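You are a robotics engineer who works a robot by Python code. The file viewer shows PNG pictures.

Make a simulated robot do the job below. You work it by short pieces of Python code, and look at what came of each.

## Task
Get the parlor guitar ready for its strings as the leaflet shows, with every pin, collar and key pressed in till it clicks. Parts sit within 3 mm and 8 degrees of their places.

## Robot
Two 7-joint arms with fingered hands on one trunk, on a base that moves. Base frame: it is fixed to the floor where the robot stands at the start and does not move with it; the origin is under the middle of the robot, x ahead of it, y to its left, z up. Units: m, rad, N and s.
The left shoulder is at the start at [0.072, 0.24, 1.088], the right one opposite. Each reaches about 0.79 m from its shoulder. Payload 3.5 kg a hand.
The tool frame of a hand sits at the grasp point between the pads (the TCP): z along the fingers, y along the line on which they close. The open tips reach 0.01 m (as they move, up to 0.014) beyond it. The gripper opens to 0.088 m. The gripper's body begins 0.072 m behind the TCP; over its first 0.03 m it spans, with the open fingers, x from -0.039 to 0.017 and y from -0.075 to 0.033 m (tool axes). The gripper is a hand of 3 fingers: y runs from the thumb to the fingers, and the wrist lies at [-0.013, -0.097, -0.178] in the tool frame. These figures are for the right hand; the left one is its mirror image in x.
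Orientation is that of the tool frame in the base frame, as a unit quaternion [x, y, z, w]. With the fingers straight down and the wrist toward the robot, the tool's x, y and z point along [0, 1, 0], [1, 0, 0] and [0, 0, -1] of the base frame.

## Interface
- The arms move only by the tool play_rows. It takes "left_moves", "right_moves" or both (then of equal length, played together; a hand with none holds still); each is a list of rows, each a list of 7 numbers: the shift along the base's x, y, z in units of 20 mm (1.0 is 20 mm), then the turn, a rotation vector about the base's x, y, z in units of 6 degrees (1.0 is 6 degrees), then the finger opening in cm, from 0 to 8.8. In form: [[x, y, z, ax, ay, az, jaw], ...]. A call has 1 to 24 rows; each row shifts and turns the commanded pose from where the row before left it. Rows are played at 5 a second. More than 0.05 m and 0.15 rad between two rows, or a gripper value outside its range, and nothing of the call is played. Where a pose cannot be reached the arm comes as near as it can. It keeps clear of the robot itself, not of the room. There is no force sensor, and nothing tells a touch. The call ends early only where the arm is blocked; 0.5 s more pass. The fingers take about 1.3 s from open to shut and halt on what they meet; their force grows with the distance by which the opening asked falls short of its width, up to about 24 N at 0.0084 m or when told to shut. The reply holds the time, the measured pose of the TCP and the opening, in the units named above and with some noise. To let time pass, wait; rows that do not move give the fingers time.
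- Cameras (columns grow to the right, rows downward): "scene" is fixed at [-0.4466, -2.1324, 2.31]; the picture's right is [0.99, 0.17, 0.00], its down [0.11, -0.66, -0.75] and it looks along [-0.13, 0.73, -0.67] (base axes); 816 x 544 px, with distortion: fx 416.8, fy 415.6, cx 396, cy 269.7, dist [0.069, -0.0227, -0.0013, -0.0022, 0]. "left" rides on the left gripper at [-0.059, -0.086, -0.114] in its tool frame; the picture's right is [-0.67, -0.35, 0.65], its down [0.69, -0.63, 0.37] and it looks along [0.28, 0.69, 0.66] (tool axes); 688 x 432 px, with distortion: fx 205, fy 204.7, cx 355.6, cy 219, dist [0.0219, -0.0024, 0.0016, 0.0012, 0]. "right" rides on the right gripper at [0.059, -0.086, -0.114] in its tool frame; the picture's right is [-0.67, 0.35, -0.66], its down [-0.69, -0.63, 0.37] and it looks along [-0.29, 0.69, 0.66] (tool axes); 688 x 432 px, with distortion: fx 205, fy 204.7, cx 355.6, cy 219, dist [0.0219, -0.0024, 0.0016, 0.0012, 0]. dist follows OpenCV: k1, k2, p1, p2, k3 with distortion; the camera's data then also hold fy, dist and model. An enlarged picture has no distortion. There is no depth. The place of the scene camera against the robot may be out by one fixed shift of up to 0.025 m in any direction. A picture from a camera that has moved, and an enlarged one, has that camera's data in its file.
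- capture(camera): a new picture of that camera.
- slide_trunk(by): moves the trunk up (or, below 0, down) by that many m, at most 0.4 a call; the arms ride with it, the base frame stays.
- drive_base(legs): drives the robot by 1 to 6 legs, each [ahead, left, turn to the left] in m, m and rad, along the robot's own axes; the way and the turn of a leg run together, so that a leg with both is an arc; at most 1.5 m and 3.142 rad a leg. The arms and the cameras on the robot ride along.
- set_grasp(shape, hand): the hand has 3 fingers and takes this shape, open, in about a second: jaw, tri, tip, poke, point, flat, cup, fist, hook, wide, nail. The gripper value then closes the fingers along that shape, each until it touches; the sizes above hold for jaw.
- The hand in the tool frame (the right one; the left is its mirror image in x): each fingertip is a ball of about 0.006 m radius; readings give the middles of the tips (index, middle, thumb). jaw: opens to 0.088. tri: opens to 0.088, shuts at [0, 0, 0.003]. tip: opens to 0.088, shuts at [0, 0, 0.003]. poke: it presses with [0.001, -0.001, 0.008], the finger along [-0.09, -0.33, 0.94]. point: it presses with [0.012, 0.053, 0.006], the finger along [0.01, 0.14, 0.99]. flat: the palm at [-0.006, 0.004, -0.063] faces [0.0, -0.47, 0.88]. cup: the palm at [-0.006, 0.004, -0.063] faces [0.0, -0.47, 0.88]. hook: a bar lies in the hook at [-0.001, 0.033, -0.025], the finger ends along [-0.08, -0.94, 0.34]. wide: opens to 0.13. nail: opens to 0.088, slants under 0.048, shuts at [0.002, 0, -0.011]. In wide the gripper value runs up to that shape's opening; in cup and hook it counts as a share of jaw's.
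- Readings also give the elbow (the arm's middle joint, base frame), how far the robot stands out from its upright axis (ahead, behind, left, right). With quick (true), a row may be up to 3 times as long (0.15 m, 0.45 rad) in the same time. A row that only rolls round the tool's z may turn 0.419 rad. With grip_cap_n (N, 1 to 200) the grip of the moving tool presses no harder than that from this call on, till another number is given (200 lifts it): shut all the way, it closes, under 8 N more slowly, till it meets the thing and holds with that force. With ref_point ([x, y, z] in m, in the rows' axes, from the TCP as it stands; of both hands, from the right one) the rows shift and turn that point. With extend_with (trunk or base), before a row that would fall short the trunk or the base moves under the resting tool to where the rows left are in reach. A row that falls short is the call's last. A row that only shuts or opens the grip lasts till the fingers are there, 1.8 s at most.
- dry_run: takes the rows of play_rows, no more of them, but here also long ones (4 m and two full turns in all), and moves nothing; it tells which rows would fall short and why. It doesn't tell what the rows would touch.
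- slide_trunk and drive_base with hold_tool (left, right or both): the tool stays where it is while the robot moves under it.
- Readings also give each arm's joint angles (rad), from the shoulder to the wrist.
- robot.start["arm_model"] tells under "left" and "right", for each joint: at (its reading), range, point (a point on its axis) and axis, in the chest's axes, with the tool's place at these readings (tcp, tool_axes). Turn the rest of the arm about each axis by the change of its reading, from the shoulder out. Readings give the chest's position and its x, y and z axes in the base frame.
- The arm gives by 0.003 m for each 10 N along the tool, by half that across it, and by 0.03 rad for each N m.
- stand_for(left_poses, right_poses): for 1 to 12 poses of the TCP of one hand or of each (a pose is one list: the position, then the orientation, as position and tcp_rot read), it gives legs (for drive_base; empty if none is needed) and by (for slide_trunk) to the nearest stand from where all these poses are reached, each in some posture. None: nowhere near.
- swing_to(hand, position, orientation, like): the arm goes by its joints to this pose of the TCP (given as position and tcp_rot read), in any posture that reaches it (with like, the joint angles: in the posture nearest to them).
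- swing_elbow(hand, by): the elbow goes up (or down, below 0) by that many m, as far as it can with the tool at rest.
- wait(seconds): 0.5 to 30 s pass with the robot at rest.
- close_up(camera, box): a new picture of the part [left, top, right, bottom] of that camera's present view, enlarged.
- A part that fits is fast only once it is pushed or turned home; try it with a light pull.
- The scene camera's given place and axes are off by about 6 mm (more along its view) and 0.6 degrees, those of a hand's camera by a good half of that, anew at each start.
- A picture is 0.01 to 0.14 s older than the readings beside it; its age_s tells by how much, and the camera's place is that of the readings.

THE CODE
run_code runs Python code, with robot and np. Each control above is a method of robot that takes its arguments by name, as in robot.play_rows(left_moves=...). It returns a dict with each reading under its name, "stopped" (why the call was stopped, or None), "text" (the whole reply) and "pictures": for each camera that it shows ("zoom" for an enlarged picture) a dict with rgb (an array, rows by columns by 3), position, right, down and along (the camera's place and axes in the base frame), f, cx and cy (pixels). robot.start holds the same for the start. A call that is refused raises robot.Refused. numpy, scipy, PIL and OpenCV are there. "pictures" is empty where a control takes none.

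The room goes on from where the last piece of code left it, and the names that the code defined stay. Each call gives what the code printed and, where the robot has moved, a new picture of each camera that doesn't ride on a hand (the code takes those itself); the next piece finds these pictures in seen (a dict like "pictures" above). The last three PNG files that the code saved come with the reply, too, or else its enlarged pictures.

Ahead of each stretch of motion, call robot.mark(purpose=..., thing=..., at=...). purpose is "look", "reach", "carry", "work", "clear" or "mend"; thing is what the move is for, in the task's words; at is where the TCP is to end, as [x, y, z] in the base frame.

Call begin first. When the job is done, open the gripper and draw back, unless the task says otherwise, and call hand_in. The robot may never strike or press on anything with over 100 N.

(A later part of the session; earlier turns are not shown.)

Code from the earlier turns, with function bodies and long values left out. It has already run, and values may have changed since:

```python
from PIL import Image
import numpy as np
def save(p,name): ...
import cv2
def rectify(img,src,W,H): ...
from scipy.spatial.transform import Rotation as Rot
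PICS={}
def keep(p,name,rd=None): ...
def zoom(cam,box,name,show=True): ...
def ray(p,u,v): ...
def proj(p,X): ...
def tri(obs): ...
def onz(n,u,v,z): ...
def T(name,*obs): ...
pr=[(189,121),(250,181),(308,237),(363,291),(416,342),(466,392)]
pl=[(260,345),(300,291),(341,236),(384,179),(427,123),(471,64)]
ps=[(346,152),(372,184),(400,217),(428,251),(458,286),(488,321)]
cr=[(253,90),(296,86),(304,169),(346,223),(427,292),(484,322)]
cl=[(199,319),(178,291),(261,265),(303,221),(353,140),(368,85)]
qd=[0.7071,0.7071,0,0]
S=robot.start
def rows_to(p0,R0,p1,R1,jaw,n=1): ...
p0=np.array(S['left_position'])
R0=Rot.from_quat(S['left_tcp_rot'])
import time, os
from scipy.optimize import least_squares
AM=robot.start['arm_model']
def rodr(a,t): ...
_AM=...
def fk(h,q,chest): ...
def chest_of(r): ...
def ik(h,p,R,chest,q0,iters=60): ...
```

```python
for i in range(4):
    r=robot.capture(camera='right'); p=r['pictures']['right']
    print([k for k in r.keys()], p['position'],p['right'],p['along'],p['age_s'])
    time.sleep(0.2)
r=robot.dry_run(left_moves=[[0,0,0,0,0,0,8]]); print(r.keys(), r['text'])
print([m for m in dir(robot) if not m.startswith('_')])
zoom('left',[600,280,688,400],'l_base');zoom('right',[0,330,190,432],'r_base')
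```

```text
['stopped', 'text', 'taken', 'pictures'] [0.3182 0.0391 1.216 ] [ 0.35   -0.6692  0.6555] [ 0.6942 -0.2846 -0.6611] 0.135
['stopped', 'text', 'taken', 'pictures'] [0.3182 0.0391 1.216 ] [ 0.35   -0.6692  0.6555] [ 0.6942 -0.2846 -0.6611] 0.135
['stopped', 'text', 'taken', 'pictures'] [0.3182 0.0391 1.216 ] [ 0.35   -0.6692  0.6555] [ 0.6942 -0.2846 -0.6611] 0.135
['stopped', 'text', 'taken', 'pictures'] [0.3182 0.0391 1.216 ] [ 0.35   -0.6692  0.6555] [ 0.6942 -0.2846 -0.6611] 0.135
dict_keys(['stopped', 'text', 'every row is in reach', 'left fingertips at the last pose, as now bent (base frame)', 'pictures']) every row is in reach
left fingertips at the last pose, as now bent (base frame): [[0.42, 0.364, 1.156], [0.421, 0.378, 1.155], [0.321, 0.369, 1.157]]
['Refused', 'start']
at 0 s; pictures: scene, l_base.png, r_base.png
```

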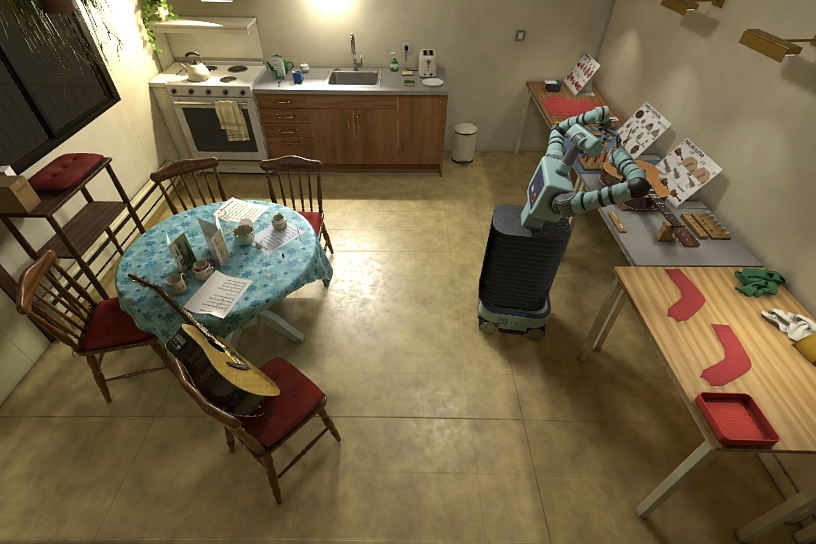

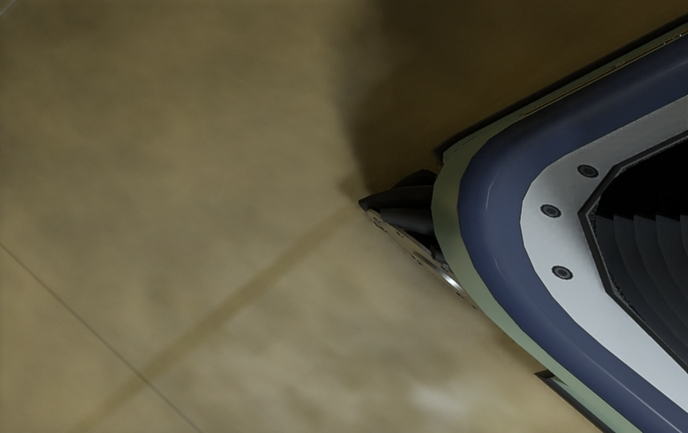

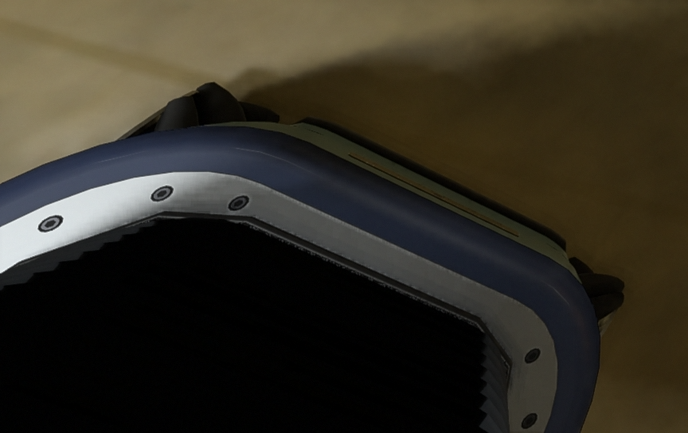

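```python
from PIL import ImageDraw
PICS['s_head']['cam']='scene';PICS['s_sad']['cam']='scene'
OBS={}   # (pic,landmark)->(u,v,sigma)
LM={}
MOUNT={c:np.zeros(6) for c in('left','right','scene')}
SHOT={}
def shotkey(p): return (p['cam'],)+tuple(np.round(p['position'],4))+tuple(np.round(p['along'],4))
def cam_pose(p,mount=None,shot=None):
    R=Rot.from_matrix(np.array([p['right'],p['down'],p['along']]).T).as_matrix() if '_R' not in p else p['_R']
    p['_R']=R; t=np.array(p['position'])
    m=(MOUNT[p['cam']] if mount is None else mount)+(SHOT.get(shotkey(p),np.zeros(6)) if shot is None else shot)
    return t+R@m[:3],R@cv2.Rodrigues(m[3:])[0]
def C(n):
    p=PICS[n] if isinstance(n,str) else n
    t,R=cam_pose(p); q=dict(p); q.update(position=t,right=R[:,0],down=R[:,1],along=R[:,2]); return q
def blob(n,u,v,rad,dark):
    g=np.asarray(PICS[n]['rgb']).astype(float).mean(2)
    for it in range(3):
        x0,y0=int(round(u)),int(round(v)); r=int(rad)
        if x0-r<0 or y0-r<0 or x0+r>=g.shape[1] or y0+r>=g.shape[0]: return None
        w=g[y0-r:y0+r+1,x0-r:x0+r+1]; yy,xx=np.mgrid[-r:r+1,-r:r+1]; mk=xx**2+yy**2<=r*r
        w=-w if dark else w
        hi=w[mk].max(); lo=np.percentile(w[mk],25); wt=np.clip((w-lo)/(hi-lo+1e-6)-0.4,0,0.3)*mk
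        u=x0+(wt*xx).sum()/wt.sum(); v=y0+(wt*yy).sum()/wt.sum()
    return u,v
def ob(n,l,u,v,s=1.0): OBS[(n,l)]=(u,v,s)
def obb(n,l,u,v,rad,dark,s=0.5):
    b=blob(n,u,v,rad,dark)
    if b is not None: ob(n,l,*b,s)
    return b
SHOT_SIG=np.r_[[0.0003]*3,[0.001]*3]
def BA(verbose=True,thr=2.5):
    cnt={}
    for (n,l) in OBS: cnt.setdefault(l,set()).add(shotkey(PICS[n]))
    ls=[l for l in cnt if len(cnt[l])>=2]
    ob_=[(n,l,*OBS[(n,l)]) for (n,l) in OBS if l in ls]
    for l in ls:
        if l not in LM: LM[l]=tri([(C(n),u,v) for n,ll,u,v,s in ob_ if ll==l])[0]
    sh=sorted({shotkey(PICS[o[0]]) for o in ob_ if PICS[o[0]]['cam']!='scene'})
    cams=['left','right','scene']; li={l:18+6*len(sh)+3*i for i,l in enumerate(ls)}; si={s:18+6*i for i,s in enumerate(sh)}
    x=np.concatenate([MOUNT[c] for c in cams]+[SHOT.get(s,np.zeros(6)) for s in sh]+[LM[l] for l in ls])
    pr=np.r_[[0.002]*3,[0.005]*3,[0.002]*3,[0.005]*3,[0.015]*3,[0.008]*3,np.tile(SHOT_SIG,len(sh))]
    N=len(x)
    for it in range(8):
        H=np.zeros((N,N));g=np.zeros(N);res=[]
        H[np.arange(len(pr)),np.arange(len(pr))]+=1/pr**2; g[:len(pr)]+=x[:len(pr)]/pr**2
        for n,l,u,v,s in ob_:
            p=PICS[n];ci=6*cams.index(p['cam']);k=shotkey(p)
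            t,R=cam_pose(p,x[ci:ci+6],x[si[k]:si[k]+6] if k in si else np.zeros(6))
            c=R.T@(x[li[l]:li[l]+3]-t); f=p['f']
            e=np.array([p['cx']+f*c[0]/c[2]-u,p['cy']+f*c[1]/c[2]-v]);res.append(e)
            D=f/c[2]*np.array([[1,0,-c[0]/c[2]],[0,1,-c[1]/c[2]]])
            Jc=D@np.hstack([-R.T@p['_R'],np.array([[0,-c[2],c[1]],[c[2],0,-c[0]],[-c[1],c[0],0]])])
            idx=list(range(ci,ci+6))+list(range(li[l],li[l]+3)); J=np.hstack([Jc,D@R.T])
            if k in si: idx+=list(range(si[k],si[k]+6)); J=np.hstack([J,Jc])
            w=1/s**2; ne=np.linalg.norm(e)/s
            if it>1 and ne>2: w*=2/ne
            H[np.ix_(idx,idx)]+=w*J.T@J; g[idx]+=w*J.T@e
        x=x-np.linalg.solve(H,g)
    global COV
    cov=np.linalg.inv(H); sd=np.sqrt(np.diag(cov)); COV={l:sd[li[l]:li[l]+3] for l in ls}
    for i,c in enumerate(cams): MOUNT[c]=x[6*i:6*i+6].copy()
    for s in sh: SHOT[s]=x[si[s]:si[s]+6].copy()
    for l in ls: LM[l]=x[li[l]:li[l]+3].copy()
    res=np.array(res)
    if verbose:
        print('n',len(res),'rms px',np.sqrt((res**2).mean()).round(2))
        for i,c in enumerate(cams): print(c,(MOUNT[c][:3]*1000).round(2),np.degrees(MOUNT[c][3:]).round(3),'sd',(sd[6*i:6*i+3]*1000).round(2),np.degrees(sd[6*i+3:6*i+6]).round(3))
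        for o,e in zip(ob_,res):
            if np.linalg.norm(e)/o[4]>thr: print('  out',o[0],o[1],e.round(1))
for i,(a,b,c) in enumerate(zip(pr,pl,ps)):
    obb('r_tray',f'pin{i}',*a,3,True);obb('l_tray',f'pin{i}',*b,3,True);obb('s_head',f'pin{i}',*c,3,True,1.0)
cs=[(464,169),None,(468,209),(481,238),(540,291),(606,325)]
for i,(a,b,c) in enumerate(zip(cr,cl,cs)):
    obb('r_tray',f'col{i}',*a,5,True,0.8);obb('l_tray',f'col{i}',*b,5,True,0.8)
    if c: obb('s_head',f'col{i}',*c,6,True,1.0)
for l,a,b,c in [('dot9',(81,155),(432,308),(154,97)),('dot7',(184,250),(501,219),(187,139)),('dot5',(290,348),(581,117),(225,187))]:
    obb('r_tray',l,*a,13,False);obb('l_tray',l,*b,12,False)
for l,c in [('dot9',(124,60)),('dot7',(154,97)),('dot5',(187,139)),('dot3',(225,187))]: obb('s_head',l,*c,9,False)
obb('r_head','dot3',223,17,12,False)
for l,a,b,c in [('st1',(158,43),(133,372),(249,234)),('st2',(58,102),(211,415),(179,235)),('st3',(625,342),(444,32),(383,445)),('st4',(575,405),(551,53),(306,445))]:
    ob('r_sad',l,*a,1.2);ob('l_sad',l,*b,1.2);ob('s_sad',l,*c,1.5)
for l,a,b,c in [('fbn',(346,170),(222,261),(245,261)),('fbf',(370,117),(108,271),(314,261)),('hole_n0',(375,290),(397,193),(236,338))]:
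    ob('r_head',l,*a,1.5);ob('l_head',l,*b,1.5);ob('s_head',l,*c,1.5)
BA()
A0=np.radians(8.5)
def uvz(X,a=None):
    a=A0 if a is None else a; X=np.asarray(X); return np.stack([X[...,0]*np.cos(a)+X[...,1]*np.sin(a),-X[...,0]*np.sin(a)+X[...,1]*np.cos(a),X[...,2]],-1)
for l in LM: print(l,LM[l],uvz(LM[l]),(COV[l]*1000).round(1))
```

```text
n 67 rms px 0.44
left [ 0.66 -1.41  1.37] [-0.275 -0.056  0.411] sd [1.6  1.58 1.55] [0.185 0.183 0.177]
right [-0.82 -0.19 -2.22] [ 0.024  0.612 -0.134] sd [1.53 1.54 1.55] [0.179 0.18  0.169]
scene [ 3.02 19.04 -5.98] [-0.306 -0.583 -0.023] sd [ 9.87  9.38 12.33] [0.19  0.182 0.192]
pin0 [0.9006 0.2597 0.8172] [0.9291 0.1238 0.8172] [3.8 2.7 3.4]
pin1 [0.9068 0.2201 0.8172] [0.9294 0.0836 0.8172] [3.8 2.7 3.4]
pin2 [0.9133 0.1805 0.8171] [0.93   0.0435 0.8171] [3.9 2.7 3.4]
pin3 [0.9192 0.1407 0.817 ] [0.93   0.0033 0.817 ] [3.9 2.7 3.4]
pin4 [0.9258 0.1012 0.8171] [ 0.9306 -0.0368  0.8171] [3.9 2.7 3.4]
pin5 [0.932  0.0614 0.8168] [ 0.9309 -0.0771  0.8168] [3.9 2.7 3.5]
col0 [0.991  0.2713 0.804 ] [1.0203 0.1218 0.804 ] [4.3 3.  3.7]
col1 [1.0338 0.2656 0.8041] [1.0617 0.1099 0.8041] [4.9 3.1 3.9]
col2 [0.9772 0.2195 0.8039] [0.9989 0.0726 0.8039] [4.2 2.9 3.6]
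col3 [0.9737 0.1821 0.8039] [0.9899 0.0362 0.8039] [4.2 2.8 3.6]
col4 [0.9927 0.1232 0.8034] [ 1.     -0.0249  0.8034] [4.2 2.8 3.7]
col5 [1.0227 0.0881 0.8036] [ 1.0245 -0.064   0.8036] [4.4 2.9 3.7]
dot9 [0.7035 0.2125 0.9049] [0.7272 0.1062 0.9049] [2.8 2.2 2.7]
dot7 [0.7107 0.1671 0.9047] [0.7276 0.0602 0.9047] [2.8 2.1 2.7]
dot5 [0.7184 0.116  0.9047] [0.7277 0.0085 0.9047] [2.8 2.2 2.7]
dot3 [0.7273 0.0585 0.9045] [ 0.728  -0.0496  0.9045] [2.9 2.2 2.7]
st1 [0.5043 0.2508 0.7921] [0.5358 0.1735 0.7921] [2.4 2.2 3.1]
st2 [0.4646 0.2445 0.7918] [0.4956 0.1731 0.7918] [2.3 2.1 3. ]
st3 [0.5354 0.0519 0.7908] [ 0.5372 -0.0278  0.7908] [2.5 2.2 3. ]
st4 [0.4958 0.0462 0.7911] [ 0.4972 -0.0276  0.7911] [2.4 2.2 3. ]
fbn [ 0.7178 -0.0259  0.904 ] [ 0.7061 -0.1318  0.904 ] [2.9 2.4 2.8]
fbf [ 0.7613 -0.0198  0.9038] [ 0.75   -0.1321  0.9038] [3.1 2.4 2.9]
hole_n0 [ 0.7072 -0.0781  0.877 ] [ 0.6879 -0.1818  0.877 ] [3.  2.5 2.9]
at 0 s; pictures: none, as the robot has not moved
```

```python
A0=np.radians(9.0)
U=np.array([np.cos(A0),np.sin(A0),0]);V=np.array([-np.sin(A0),np.cos(A0),0]);Z=np.array([0,0,1.])
def W(u,v,z): return u*U+v*V+z*Z
def zat(cam,X,name,mag=6.0,show=True):
    base=robot.capture(camera=cam)['pictures'][cam]; base['cam']=cam
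    uv=proj(C(base),X)[0]; h,w=base['rgb'].shape[:2]
    bw,bh=w/mag/2,h/mag/2
    box=[max(0,uv[0]-bw),max(0,uv[1]-bh),min(w,uv[0]+bw),min(h,uv[1]+bh)]
    return zoom(cam,box,name,show)
def mont(items,out,half=60,sc=4,cols=3,marks=None):
    tiles=[]
    for it in items:
        n,u,v=it[:3]; img=Image.fromarray(np.asarray(PICS[n]['rgb']).astype(np.uint8)); x0,y0=int(round(u))-half,int(round(v))-half
        t=img.crop((x0,y0,x0+2*half,y0+2*half)).resize((2*half*sc,2*half*sc),Image.BICUBIC); d=ImageDraw.Draw(t)
        step=10 if half<=60 else 20
        for k in range((x0//step+1)*step,x0+2*half,step):
            X=(k-x0+0.5)*sc; d.line([X,0,X,6],fill='yellow'); 
            if k%(2*step)==0: d.text((X-8,7),str(k),fill='yellow')
        for k in range((y0//step+1)*step,y0+2*half,step):
            Y=(k-y0+0.5)*sc; d.line([0,Y,6,Y],fill='yellow'); 
            if k%(2*step)==0: d.text((8,Y-5),str(k),fill='yellow')
        if len(it)>3:
            for m in it[3]:
                X,Y=(m[0]-x0+0.5)*sc,(m[1]-y0+0.5)*sc; d.line([X-4,Y,X+4,Y],fill='red');d.line([X,Y-4,X,Y+4],fill='red')
        d.text((2*half*sc-70,2*half*sc-12),n,fill='cyan'); tiles.append(t)
    s=2*half*sc; rows=(len(tiles)+cols-1)//cols; M=Image.new('RGB',(s*min(cols,len(tiles)),s*rows))
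    for i,t in enumerate(tiles): M.paste(t,((i%cols)*s,(i//cols)*s))
    M.save(out)
zoom('left',[290,112,335,150],'l_icon',False)
zat('right',LM['pin1'],'r_p1',6,False); zat('scene',LM['col2'],'s_c2',7,False); zat('left',LM['pin1'],'l_p1',6,False)
save(PICS['l_icon'],'a.png')
it=[]
for n in('r_p1','s_c2','l_p1'):
    it.append((n,*proj(C(n),LM['pin1'])[0]))
for n in('r_p1','s_c2','l_p1'):
    it.append((n,*proj(C(n),LM['col2']+W(0.02,0,0.005))[0]))
mont(it,'b.png',half=40,sc=6)
for n in('r_p1','s_c2','l_p1'): print(n,'mm/px',np.linalg.norm(LM['pin1']-C(n)['position'])/PICS[n]['f']*1000)
```

```text
r_p1 mm/px 0.5940271179037453
s_c2 mm/px 1.0524856502460656
l_p1 mm/px 0.6240163802521537
at 0 s; pictures: a.png, b.png
```

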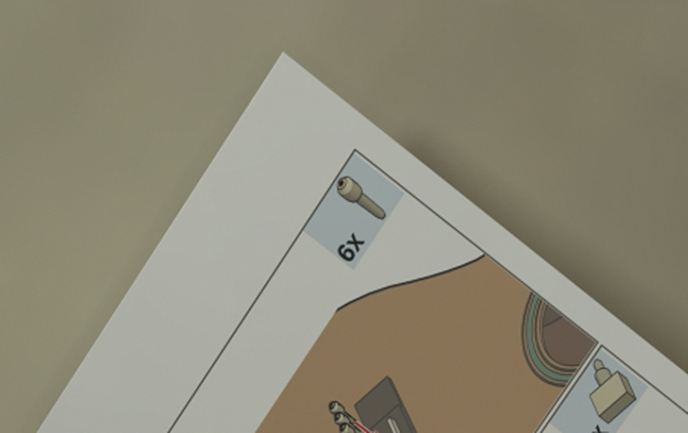

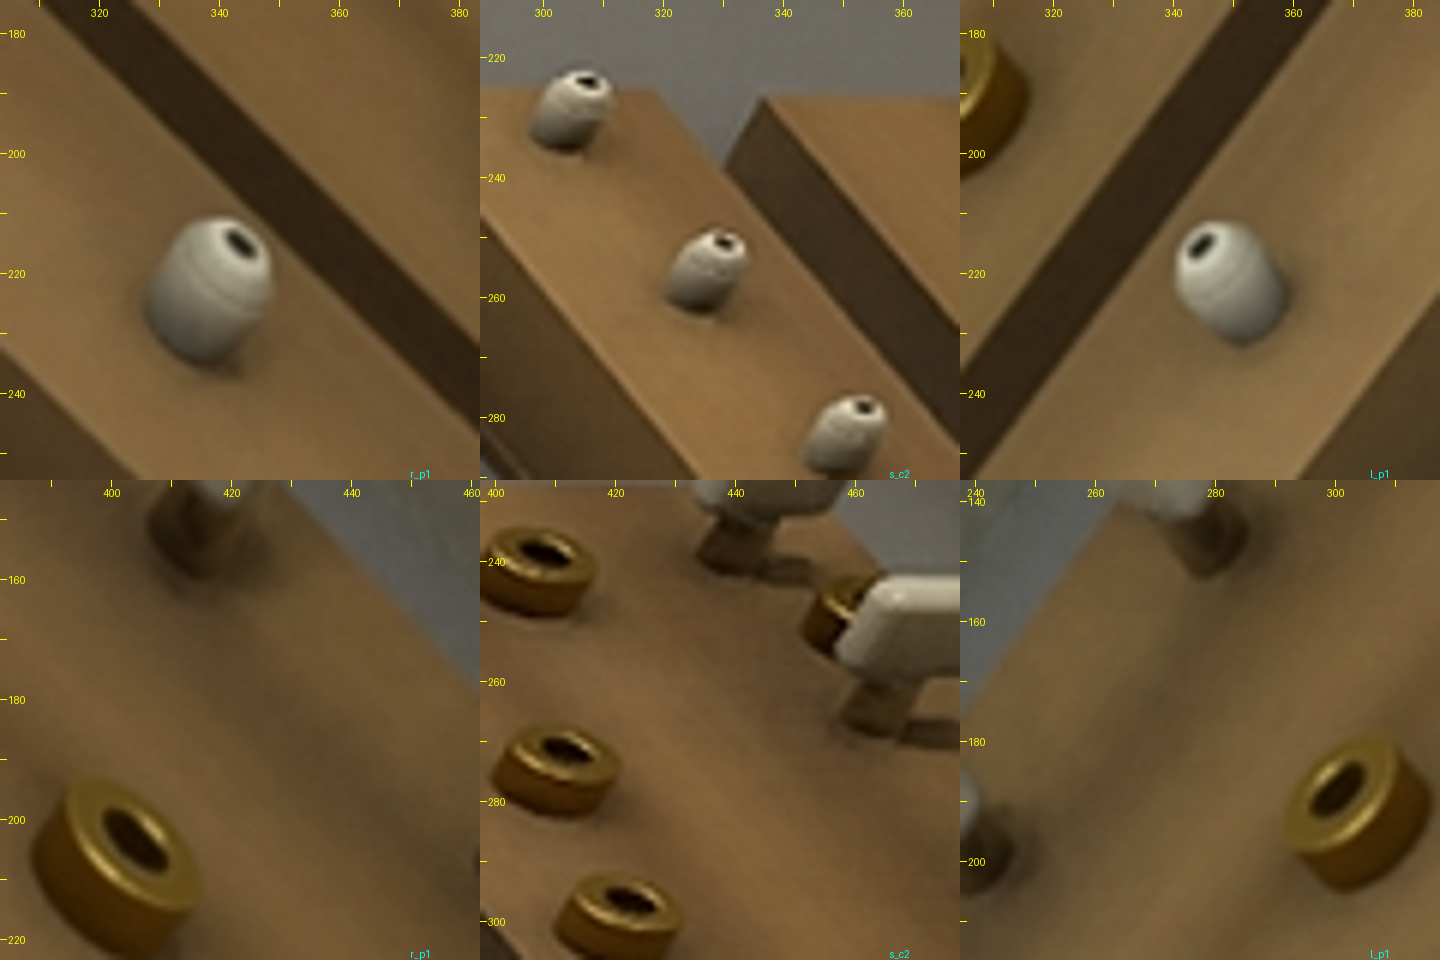

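```python
sa,sb,na,nb=W(0.517,0.149,0.798),W(0.517,0.079,0.798),W(0.517,0.027,0.798),W(0.517,-0.016,0.798)
it=[]
for cam in('right','left'):
    zat(cam,(sa+sb)/2,cam[0]+'_sad2',6,False); zat(cam,(na+nb)/2,cam[0]+'_nut2',6,False)
    for n,X in((cam[0]+'_sad2',sa),(cam[0]+'_sad2',sb),(cam[0]+'_nut2',na),(cam[0]+'_nut2',nb)): it.append((n,*proj(C(n),X)[0]))
mont(it,'b.png',half=30,sc=6,cols=4)
```

```text
at 0 s; pictures: b.png
```

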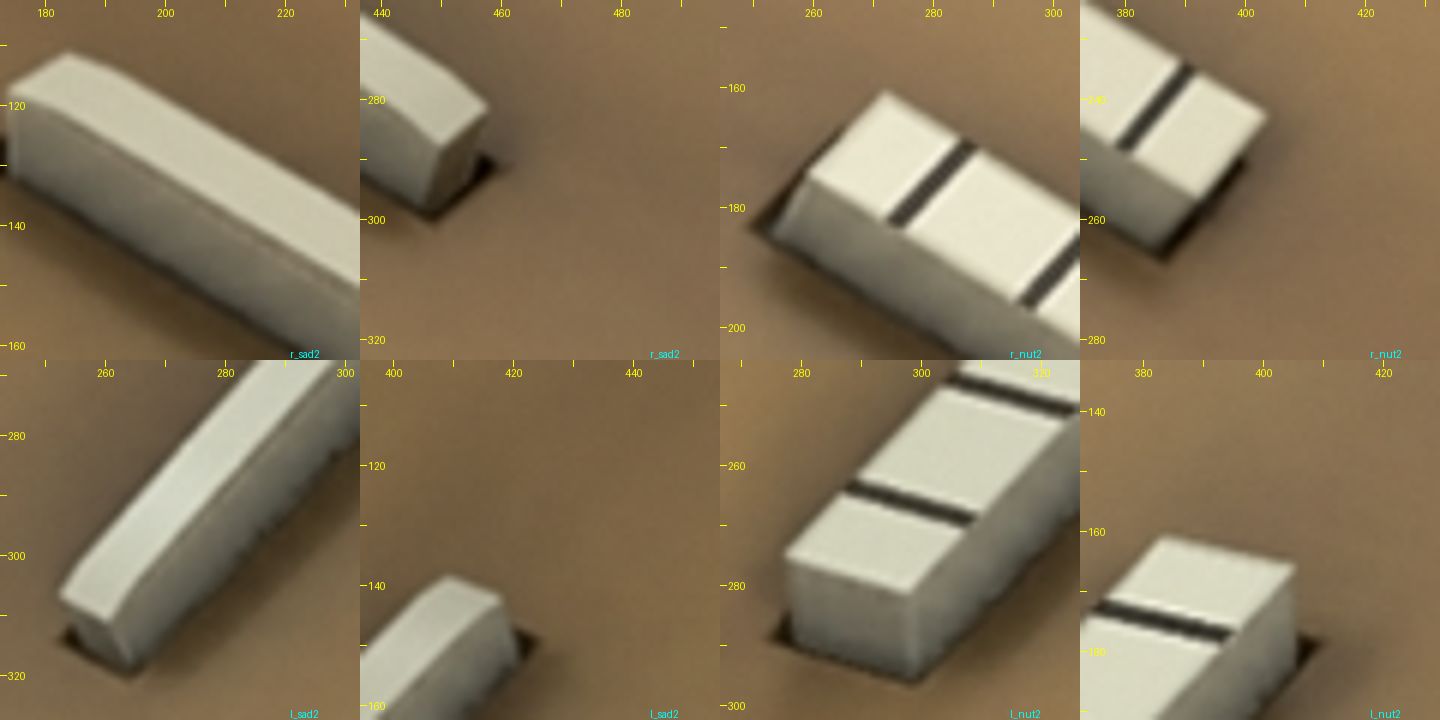

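```python
for l,a,b in [('sad_af',(183.7,111),(252,306.5)),('sad_an',(173.5,117),(260.5,310.7)),('sad_bf',(457.7,281),(409,138)),('sad_bn',(449.5,288),(417.7,141.7)),('sslot_an',(170.8,130.5),(264.3,320.5)),('sslot_bn',(448.5,301),(424.3,149.8))]:
    ob('r_sad2',l,*a,0.8);ob('l_sad2',l,*b,0.8)
for l,a,b in [('nut_af',(272,160.3),(277,274.5)),('nut_an',(259,174.3),(298,281)),('nut_bf',(403.6,242.7),(383.3,160.3)),('nut_bn',(392,256.7),(405.3,165.5)),('nslot_an',(249.3,183),(299.3,297)),('nslot_bn',(386.3,267.6),(410,178.8))]:
    ob('r_nut2',l,*a,0.8);ob('l_nut2',l,*b,0.8)
BA()
def show(*pre):
    for l in LM:
        if any(l.startswith(p) for p in pre): print(l,(uvz(LM[l])*1000).round(1),(COV.get(l,np.zeros(3))*1000).round(1))
show('sad','sslot','nut','nslot','st')
```

```text
n 91 rms px 0.43
left [ 0.55 -1.31  0.75] [-0.316 -0.072  0.421] sd [1.6  1.58 1.51] [0.183 0.182 0.176]
right [-0.94 -0.33 -1.54] [ 0.032  0.6   -0.149] sd [1.53 1.54 1.52] [0.179 0.18  0.168]
scene [ 0.07 15.27 -4.84] [-0.377 -0.52   0.016] sd [ 9.71  9.13 12.32] [0.186 0.179 0.189]
st1 [537.6 168.9 791.4] [2.4 2.2 3. ]
st2 [497.4 168.8 791.1] [2.3 2.1 3. ]
st3 [536.9 -32.5 790.6] [2.5 2.2 3. ]
st4 [496.9 -32.  790.9] [2.4 2.1 3. ]
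sad_af [519.5 155.3 798.6] [2.3 2.1 2.9]
sad_an [516.4 155.2 798.8] [2.3 2.1 2.9]
sad_bf [518.9  82.9 798.8] [2.3 2.  2.9]
sad_bn [516.   82.9 798.5] [2.3 2.  2.9]
sslot_an [516.2 155.8 791.3] [2.3 2.1 2.9]
sslot_bn [515.4  82.  791.8] [2.3 2.  2.9]
nut_af [520.1  30.5 800.2] [2.3 2.1 2.9]
nut_an [514.   30.4 799.9] [2.3 2.  2.9]
nut_bf [519.8 -13.8 800.1] [2.4 2.1 2.9]
nut_bn [513.7 -13.8 799.9] [2.3 2.1 2.9]
nslot_an [513.4  31.4 792.2] [2.3 2.1 3. ]
nslot_bn [513.  -14.6 792.1] [2.4 2.1 3. ]
at 0 s; pictures: none, as the robot has not moved
```

```python
from scipy.spatial.transform import Slerp
ST={'r':S}
JAW={'left':8.8,'right':8.8}
def pos(h): return np.array(ST['r'][h+'_position'],float)
def rot(h):
    return Rot.from_quat(ST['r'][h+'_tcp_rot'])
def Rdown(yaw=0,tilt=0,roll=0):
    # yaw (deg) of tool y from the bench's u axis; tilt: fingers lean toward tool y; roll about tool y
    return Rot.from_euler('z',A0+np.radians(yaw))*Rot.from_matrix(np.array([[0,1,0],[1,0,0],[0,0,-1.]]).T)*Rot.from_euler('x',-np.radians(tilt))*Rot.from_euler('y',np.radians(roll))
def mkrows(h,wps,smooth=True,start=None):
    # wps: dicts p,R,jaw,v (m per row),w (rad per row)
    P=[pos(h)] if start is None else [start[0]];Rs=[rot(h)] if start is None else [start[1]];J=[JAW[h]]
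    for w in wps:
        p1=np.array(w.get('p',P[-1]),float) if 'd' not in w else P[-1]+np.array(w['d']);R1=w.get('R',Rs[-1]);j=w.get('jaw',J[-1])
        rv=(R1*Rs[-1].inv()).as_rotvec()
        n=w.get('n',max(1,int(np.ceil(max(np.linalg.norm(p1-P[-1])/w.get('v',0.042),np.linalg.norm(rv)/w.get('w',0.135))))))
        pa,Ra=P[-1],Rs[-1]
        for k in range(1,n+1):
            P.append(pa+(p1-pa)*k/n);Rs.append(Rot.from_rotvec(rv*k/n)*Ra);J.append(j)
    P=np.array(P);Q=np.array([r.as_quat() for r in Rs])
    for i in range(1,len(Q)):
        if Q[i]@Q[i-1]<0:Q[i]*=-1
    if smooth and len(P)>3:
        P=np.vstack([P[:1],(P[:-1]+P[1:])/2,P[-1:]]);Q=np.vstack([Q[:1],(Q[:-1]+Q[1:])/2,Q[-1:]]);J=J+[J[-1]]
    Rs=[Rot.from_quat(q) for q in Q]
    return [[*map(float,(P[i]-P[i-1])/0.02),*map(float,(Rs[i]*Rs[i-1].inv()).as_rotvec()/np.radians(6)),float(J[i])] for i in range(1,len(P))]
def report(hs=('left','right')):
    r=ST['r']
    for h in hs:
        e=(Rdown().inv()*rot(h))
        print(h,'uvz',(uvz(pos(h))*1000).round(1),'y',uvz(rot(h).as_matrix()[:,1]).round(3),'z',uvz(rot(h).as_matrix()[:,2]).round(3),'open',r[h+'_opening'],'elbow',uvz(r[h+'_elbow']).round(3),'q',r[h+'_joint angles'])
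    if r.get('stopped'): print('STOPPED',r['stopped'])
def pad(L,R):
    n=max(len(L),len(R))
    return L+[[0]*6+[L[-1][6]]]*(n-len(L)),R+[[0]*6+[R[-1][6]]]*(n-len(R))
def play(L=None,R=None,quiet=False,**kw):
    if L and R: L,R=pad(L,R)
    n=len(L or R); nch=int(np.ceil(n/24)); sz=int(np.ceil(n/nch))
    for i in range(0,n,sz):
        a={}
        if L:a['left_moves']=L[i:i+sz]
        if R:a['right_moves']=R[i:i+sz]
        r=robot.play_rows(**a,**kw); ST['r']=r
        if L:JAW['left']=a['left_moves'][-1][6]
        if R:JAW['right']=a['right_moves'][-1][6]
        if r['stopped']: print('STOPPED:',r['stopped']); print(r['text']); break
    if not quiet: report([h for h,x in(('left',L),('right',R)) if x])
    return r
def go(h,wps,smooth=True,**kw):
    rows=mkrows(h,wps,smooth)
    return play(**{'L' if h=='left' else 'R':rows},**kw)
def dry(h,wps):
    rows=mkrows(h,wps)
    if len(rows)>24: rows=mkrows(h,[dict(w,n=max(1,22//len(wps))) for w in wps],smooth=False)
    t=robot.dry_run(**{h+'_moves':rows})['text']; return t.split('\n')[0]
def mark(purpose,thing,at): robot.mark(purpose=purpose,thing=thing,at=[round(float(x),4) for x in at])
sadc=(LM['sad_af']+LM['sad_an']+LM['sad_bf']+LM['sad_bn'])/4
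wp=[dict(p=sadc+Z*0.05,R=Rdown(),jaw=2.4)]
print(dry('left',wp))
mark('reach','saddle',sadc)
r=go('left',wp); print(r['text'])
```

```text
every row is in reach
left uvz [515.7 117.7 849.7] y [ 1.     0.001 -0.007] z [-0.007 -0.001 -1.   ] open 0.0236 elbow [0.342 0.403 0.979] q [0.904, 1.007, -0.731, 2.224, 1.285, -2.007, 1.962]
time_s: 3.6
left_position: [0.4909, 0.1969, 0.8497]
left_tcp_rot: [0.649, 0.761, -0.003, -0.002]
left_opening: 0.0236
left_shape: jaw
left_fingertips: [[-0.0047, 0.0175, 0.0039], [0.0089, 0.0184, 0.0028], [-0.0001, -0.0182, 0.0031]]
left_joint angles: [0.904, 1.007, -0.731, 2.224, 1.285, -2.007, 1.962]
left_elbow: [0.2749, 0.4517, 0.9787]
right_position: [0.4043, -0.0209, 1.1019]
right_tcp_rot: [0.707, 0.707, -0.002, -0.001]
right_opening: 0.0877
right_shape: jaw
right_fingertips: [[0.0051, 0.0488, 0.0023], [-0.009, 0.0504, 0.0029], [-0.0001, -0.0498, 0.001]]
right_joint angles: [2.288, 0.911, -1.29, 2.14, -2.208, 1.96, -2.044]
right_elbow: [0.3256, -0.3218, 1.2822]
left joints allow a turn about the tool's z of: [2.967, -0.524]
trunk travel left (down, up): [-0.175, 0.28]
robot x, y, heading: [-0.0008, -0.0015, -0.005]
stands out: [0.54, 0.23, 0.522, 0.375]
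chest position: [0.0357, 0.001, 1.0951]
chest axes: [[0.9779, -0.0002, -0.2093], [0.0, 1.0, -0.0007], [0.2093, 0.0007, 0.9779]]
at 4 s; pictures: scene
```

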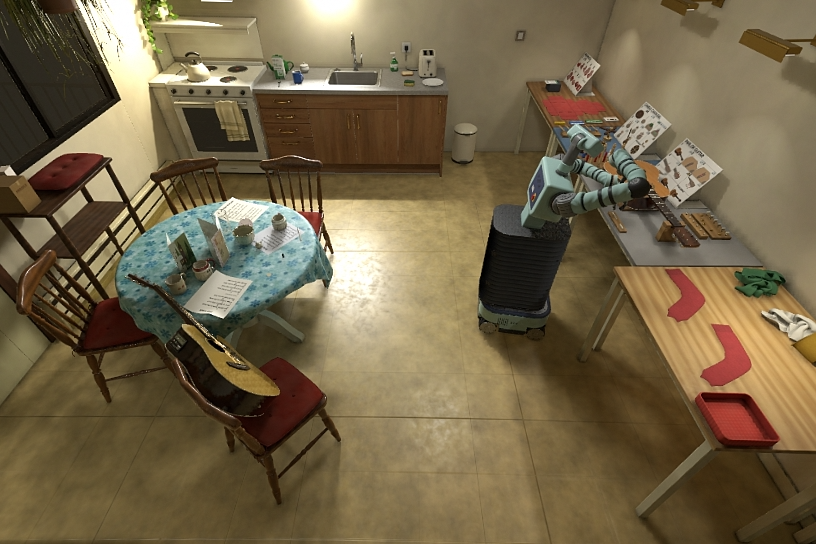

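```python
def cap(cam,name,show=True):
    p=robot.capture(camera=cam)['pictures'][cam];p['cam']=cam;PICS[name]=p
    if show: save(p,name+'.png')
    return p
cap('left','l1'); zat('left',sadc+Z*0.015,'l1_sad',4); zat('right',sadc+Z*0.04,'r1_sad',5)
```

```text
at 4 s; pictures: l1.png, l1_sad.png, r1_sad.png
```

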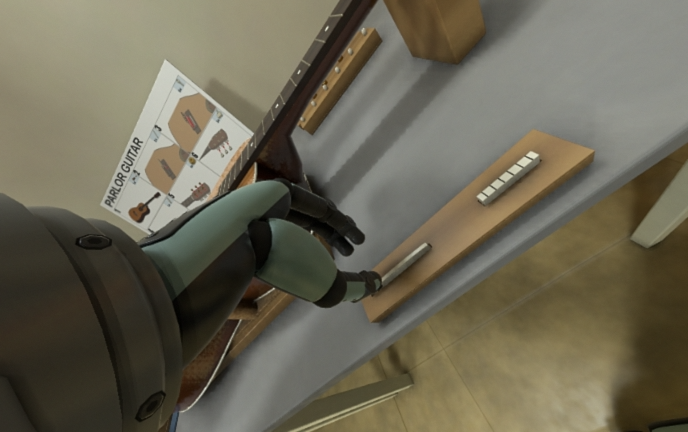

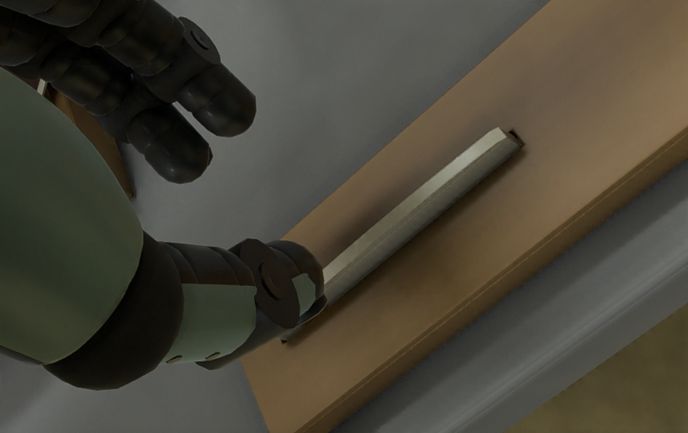

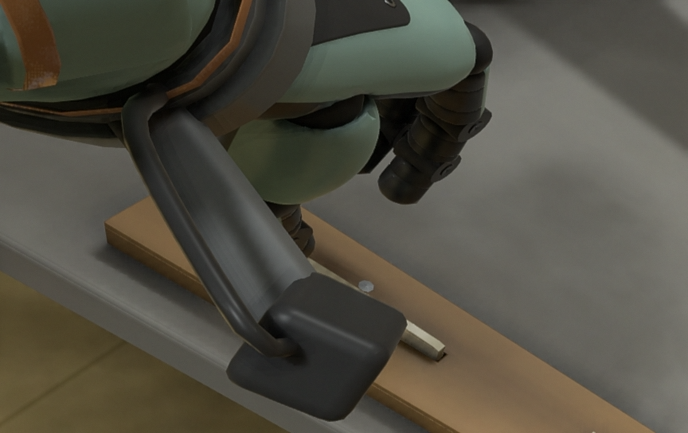

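```python
NP=[0]
def look(cam,ls,out='a.png',half=40,sc=4,cols=4,mag=6):
    it=[];names=[];last=[]
    for l in ls:
        X=LM[l] if isinstance(l,str) else l
        n=None
        for m in last:
            uv=proj(C(m),X)[0]; h,w=PICS[m]['rgb'].shape[:2]
            if half<uv[0]<w-half and half<uv[1]<h-half: n=m;break
        if n is None:
            NP[0]+=1;n=f'{cam[0]}{NP[0]}';zat(cam,X,n,mag,False);last.append(n)
        uv=proj(C(n),X)[0]; it.append((n,*uv,[proj(C(n),LM[k])[0] for k in LM]));names.append((n,l if isinstance(l,str) else '-',uv.round(1).tolist()))
    mont(it,out,half,sc,cols); print(names); return names
NP[0]=10
_=look('left',['sad_bf','sslot_bn','nut_af','nslot_an','nut_bf','nslot_bn','st3','st4','st2','dot5','dot7','pin4'])
```

```text
[('l11', 'sad_bf', [346.1, 215.8]), ('l11', 'sslot_bn', [385.7, 243.1]), ('l12', 'nut_af', [347.4, 216.6]), ('l12', 'nslot_an', [396.3, 276.8]), ('l13', 'nut_bf', [347.6, 217.8]), ('l13', 'nslot_bn', [412.5, 274.7]), ('l13', 'st3', [362.1, 92.9]), ('l14', 'st4', [347.6, 218.0]), ('l15', 'st2', [344.0, 218.9]), ('l16', 'dot5', [343.8, 176.6]), ('l17', 'dot7', [343.9, 214.7]), ('l16', 'pin4', [467.0, 294.6])]
at 4 s; pictures: a.png
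```

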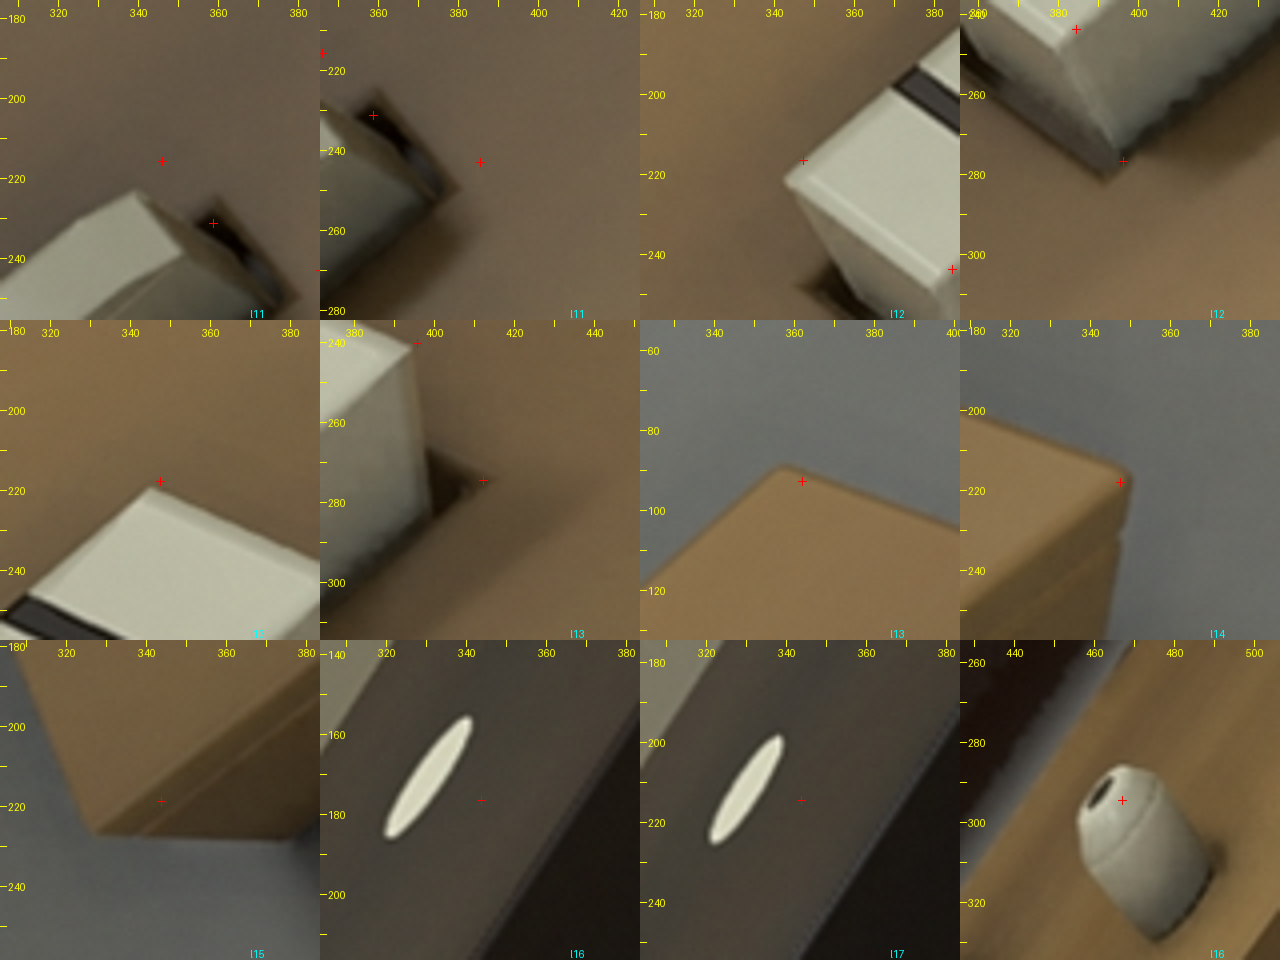

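```python
for n,l,u,v in [('l11','sad_bf',341.5,222.7),('l11','sad_bn',353.5,238.5),('l11','sslot_bn',381,249.5),('l12','nut_af',342.3,221.3),('l12','nut_an',380,249),('l12','nslot_an',391.5,282.5),('l13','nut_bf',345,219),('l13','nut_bn',394,241.5),('l13','nslot_bn',415,274.5)]: ob(n,l,u,v,1.3)
for n,l,u,v in [('l13','st3',357,88.3),('l14','st4',351,216.5),('l15','st2',326.5,227)]: ob(n,l,u,v,2.0)
print(obb('l16','dot5',330.5,170.5,24,False),obb('l17','dot7',330,212,22,False),obb('l16','pin4',461.5,292.5,5,True))
def auto(cam,ls,mag=6,tol=12):
    # blob landmarks found near their predicted place
    last=[];it=[]
    for l in ls:
        X=LM[l];n=None
        base=cap(cam,'tmp',False); uv=proj(C('tmp'),X)[0]; h,w=base['rgb'].shape[:2]
        if not(10<uv[0]<w-10 and 10<uv[1]<h-10) or (X-base['position'])@base['along']<0: continue
        for m in last:
            uv=proj(C(m),X)[0]
            if 50<uv[0]<w-50 and 50<uv[1]<h-50: n=m;break
        if n is None:
            NP[0]+=1;n=f'{cam[0]}{NP[0]}';zat(cam,X,n,mag,False);last.append(n)
        uv=proj(C(n),X)[0]; s=PICS[n]['f']/np.linalg.norm(X-C(n)['position'])
        rad,dark={'dot':(0.0055,False),'pin':(0.0019,True),'col':(0.0045,True),'bh':(0.0045,True),'hol':(0.004,True),'bp':(0.0019,True)}[[k for k in('dot','pin','col','bh','hol','bp') if l.startswith(k)][0]]
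        b=blob(n,*uv,max(3,rad*s),dark)
        if b is None or not np.isfinite(b).all(): continue
        it.append((n,l,b,uv))
    return it
def showauto(it,out='a.png',half=30,sc=3,cols=7):
    mont([(n,*b,[b]) for n,l,b,uv in it],out,half,sc,cols)
    print([(i,l,(np.array(b)-uv).round(1).tolist()) for i,(n,l,b,uv) in enumerate(it)])
def accept(it,idx=None,s=0.6):
    for i,(n,l,b,uv) in enumerate(it):
        if idx is None or i in idx: ob(n,l,*b,s)
BA(); show('sad','sslot','nut','nslot','st')
it=auto('left',['dot3','dot9']+[f'pin{i}' for i in range(6)])+auto('right',['dot3','dot5','dot7','dot9','pin0','pin5','col1','col5']); showauto(it)
def tips(h):
    return pos(h)+rot(h).apply(np.array(ST['r'][h+'_fingertips']))
mont([('l1_sad',*proj(C('l1_sad'),t)[0],proj(C('l1_sad'),tips('left'))) for t in tips('left')],'b.png',half=60,sc=3)
```

```text
(np.float64(330.6914222977221), np.float64(170.87491146066137)) (np.float64(330.1472705896181), np.float64(211.92780686007688)) (np.float64(460.4059066332702), np.float64(291.82210430300995))
n 106 rms px 0.56
left [ 1.35 -2.09  0.6 ] [-0.296 -0.038  0.474] sd [1.45 1.45 1.4 ] [0.134 0.098 0.126]
right [-1.2  -0.55 -2.12] [ 0.008  0.613 -0.157] sd [1.44 1.45 1.45] [0.102 0.116 0.161]
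scene [ 8.37 10.95 12.01] [-0.356 -0.527  0.049] sd [7.78 7.61 6.79] [0.152 0.169 0.114]
st1 [535.8 168.1 794.6] [1.7 1.5 1.8]
st2 [496.2 168.1 795. ] [1.6 1.5 1.7]
st3 [535.3 -31.8 794.2] [1.5 1.5 1.7]
st4 [495.4 -31.4 794.3] [1.5 1.5 1.7]
sad_af [517.9 154.6 801.4] [1.6 1.5 1.7]
sad_an [514.8 154.5 801.6] [1.6 1.5 1.7]
sad_bf [517.4  82.5 801.3] [1.5 1.5 1.6]
sad_bn [514.4  82.6 801.1] [1.5 1.5 1.6]
sslot_an [514.6 155.1 794.2] [1.6 1.5 1.7]
sslot_bn [513.9  81.7 794.4] [1.6 1.5 1.6]
nut_af [518.4  30.6 803. ] [1.5 1.5 1.7]
nut_an [512.4  30.6 802.7] [1.5 1.5 1.7]
nut_bf [518.1 -13.4 803. ] [1.5 1.5 1.7]
nut_bn [512.1 -13.3 802.8] [1.5 1.5 1.7]
nslot_an [511.8  31.6 795.1] [1.5 1.5 1.7]
nslot_bn [511.3 -14.3 795.1] [1.5 1.5 1.7]
[(0, 'dot9', [0.2, 0.6]), (1, 'pin0', [-4.9, -3.3]), (2, 'pin1', [-0.5, -0.1]), (3, 'pin2', [-3.1, -2.3]), (4, 'pin3', [-0.1, -0.3]), (5, 'pin4', [0.9, 0.2]), (6, 'pin5', [0.1, 0.6]), (7, 'dot3', [-0.3, -0.1]), (8, 'dot5', [-0.1, 0.0]), (9, 'dot7', [0.1, -0.1]), (10, 'dot9', [-0.0, -0.1]), (11, 'pin0', [-0.2, -0.3]), (12, 'pin5', [-0.6, 0.2]), (13, 'col1', [-0.0, -0.1]), (14, 'col5', [-0.5, -0.2])]
at 4 s; pictures: a.png, b.png
```

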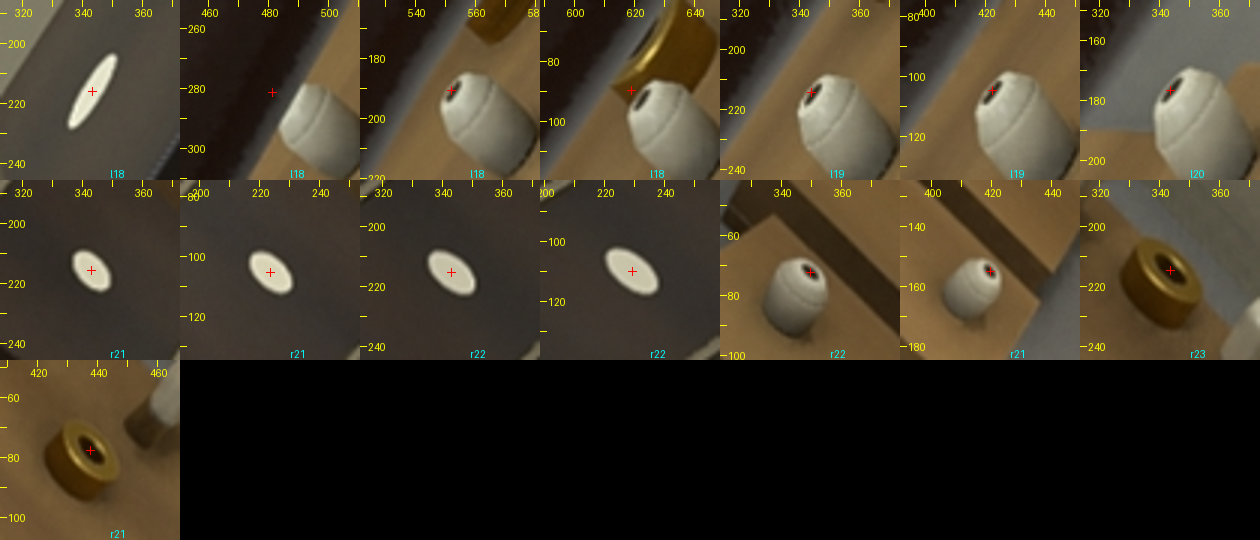

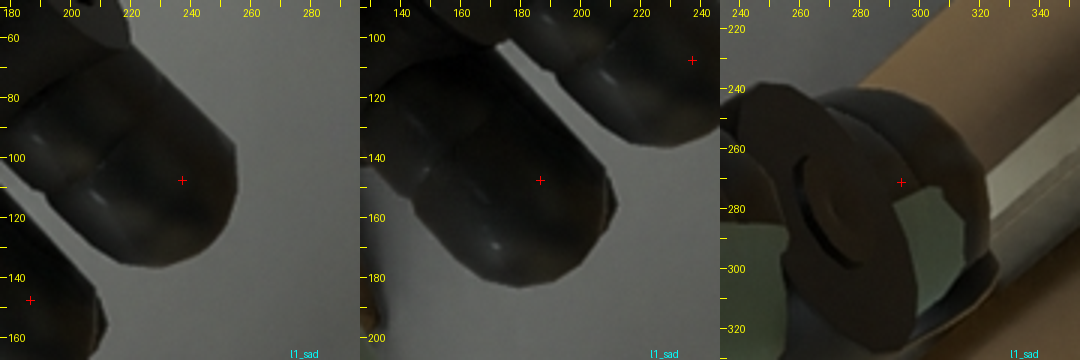

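```python
accept(it,[0,4,6,7,8,9,10,11,12,13,14])
TIPOBS=[]  # (cam, point in the nominal camera frame, direction in true camera frame, sigma m)
def tipfit(h,i,name,ang0,ang1,rr=0.0062):
    X=tips(h)[i]; p=zat(h,X,name,6,False); c=C(name); uv=proj(c,X)[0]; rad=rr*p['f']/((X-c['position'])@c['along'])
    g=cv2.GaussianBlur(np.asarray(p['rgb']).astype(np.float32),(0,0),1.0)
    from scipy.ndimage import map_coordinates
    pts=[]
    for a in np.radians(np.arange(ang0,ang1,4)):
        r=np.arange(rad*0.55,rad*1.55,0.25); xs=uv[0]+r*np.cos(a);ys=uv[1]+r*np.sin(a)
        pr_=np.stack([map_coordinates(g[...,k],[ys,xs],order=1) for k in range(3)],1).sum(1)
        d=np.gradient(pr_); k=np.argmax(d); pts.append((xs[k],ys[k]))
    pts=np.array(pts); D=np.array([[(u-p['cx'])/p['f'],(v-p['cy'])/p['f'],1] for u,v in pts]);D/=np.linalg.norm(D,axis=1)[:,None]
    dist=np.linalg.norm(X-c['position'])
    def res(x):
        d=np.array([x[0],x[1],1]);d/=np.linalg.norm(d); return np.r_[(np.arccos(D@d)*dist-x[2])*1000,(x[2]-rr)*300]
    s=least_squares(res,[(uv[0]-p['cx'])/p['f'],(uv[1]-p['cy'])/p['f'],rr],loss='cauchy',f_scale=0.1)
    cen=np.array([s.x[0]*p['f']+p['cx'],s.x[1]*p['f']+p['cy']])
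    print(h,i,'r',round(s.x[2]*1000,2),'off mm',((cen-uv)/p['f']*dist*1000).round(2))
    return (name,*cen,list(pts)+[cen]),(h,p['_R'].T@(X-p['position']),s.x[:2])
res_=[tipfit('left',0,'lt0',20,160),tipfit('left',1,'lt1',40,160),tipfit('left',2,'lt2',-100,0),tipfit('right',0,'rt0',70,200),tipfit('right',1,'rt1',60,200),tipfit('right',2,'rt2',140,260)]
mont([a for a,b in res_],'a.png',half=80,sc=3,cols=3)
```

```text
left 0 r 5.82 off mm [-2.1  -0.05]
left 1 r 6.14 off mm [-1.36  0.95]
left 2 r 7.91 off mm [-2.68  2.95]
right 0 r 5.8 off mm [ 1.44 -0.48]
right 1 r 8.05 off mm [ 1.65 -1.49]
right 2 r 6.22 off mm [-0.06  1.16]
at 4 s; pictures: a.png
```

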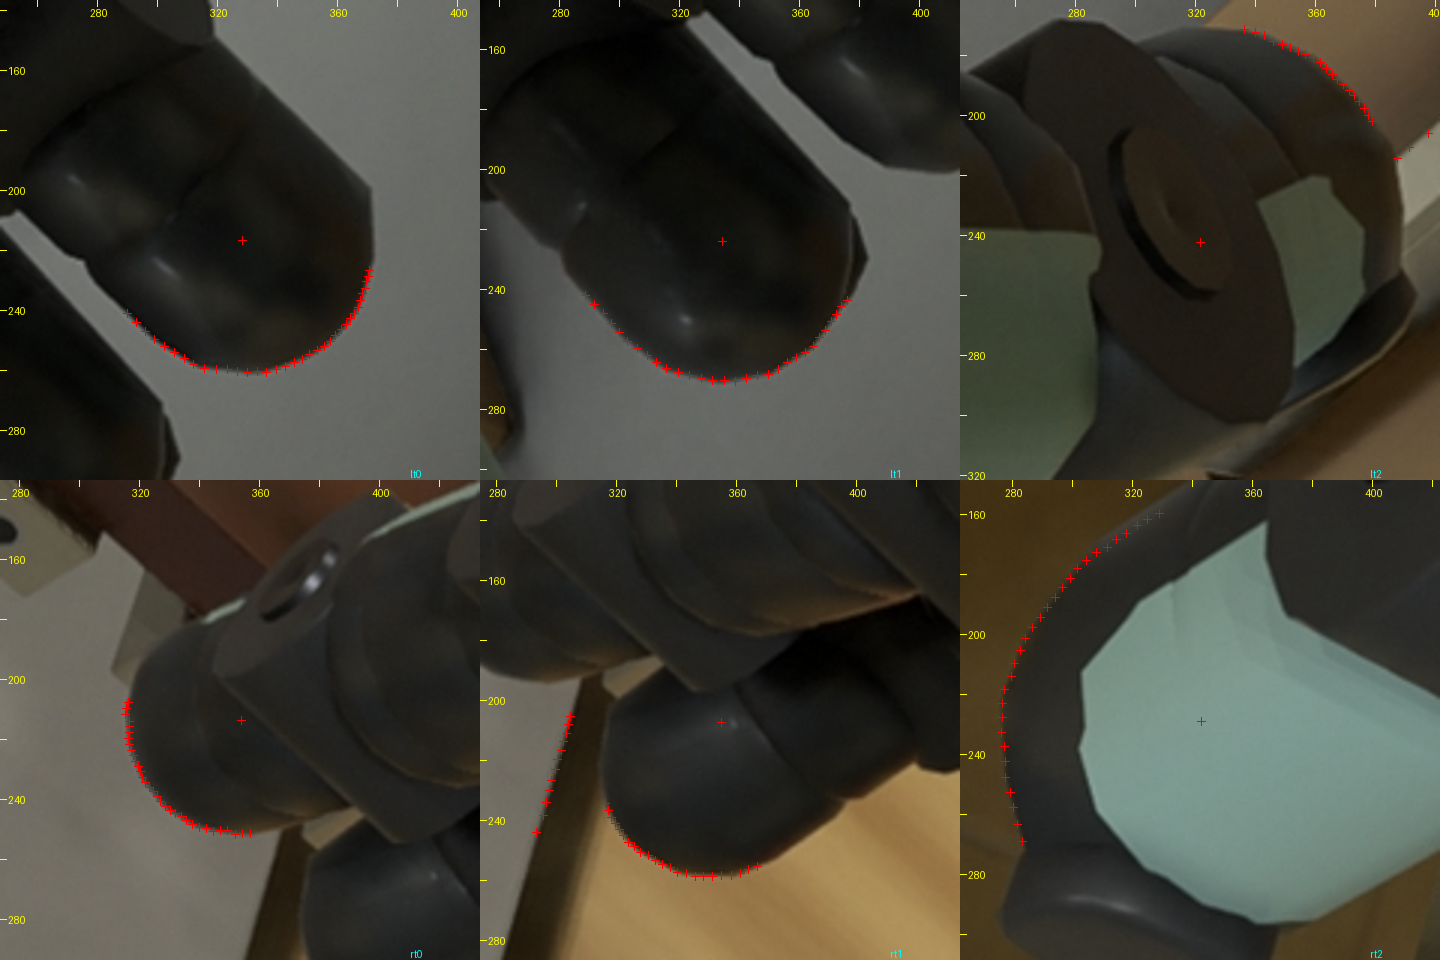

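```python
BA(False)
sadc=(LM['sad_af']+LM['sad_an']+LM['sad_bf']+LM['sad_bn'])/4; print(uvz(sadc))
zt=(LM['sslot_an'][2]+LM['sslot_bn'][2])/2; print(zt)
g=np.r_[sadc[:2],zt+0.0095]
mark('reach','saddle',g)
r=go('left',[dict(p=g+Z*0.012,R=Rdown(),jaw=1.6,v=0.02),dict(p=g,v=0.006)])
print(uvz(g),ST['r']['left_fingertips'])
zat('left',sadc,'l2_sad',4)
```

```text
[0.5162 0.1185 0.8013]
0.794276976350574
left uvz [516.  117.4 804.3] y [ 1.    -0.001  0.001] z [ 0.001 -0.002 -1.   ] open 0.0162 elbow [0.323 0.402 0.952] q [0.813, 0.967, -0.777, 2.175, 1.091, -1.887, 1.895]
[0.5162 0.1185 0.8038] [[-0.0056, 0.0144, 0.0032], [0.0088, 0.0135, 0.003], [-0.0002, -0.0157, 0.0015]]
at 5 s; pictures: scene, l2_sad.png
```

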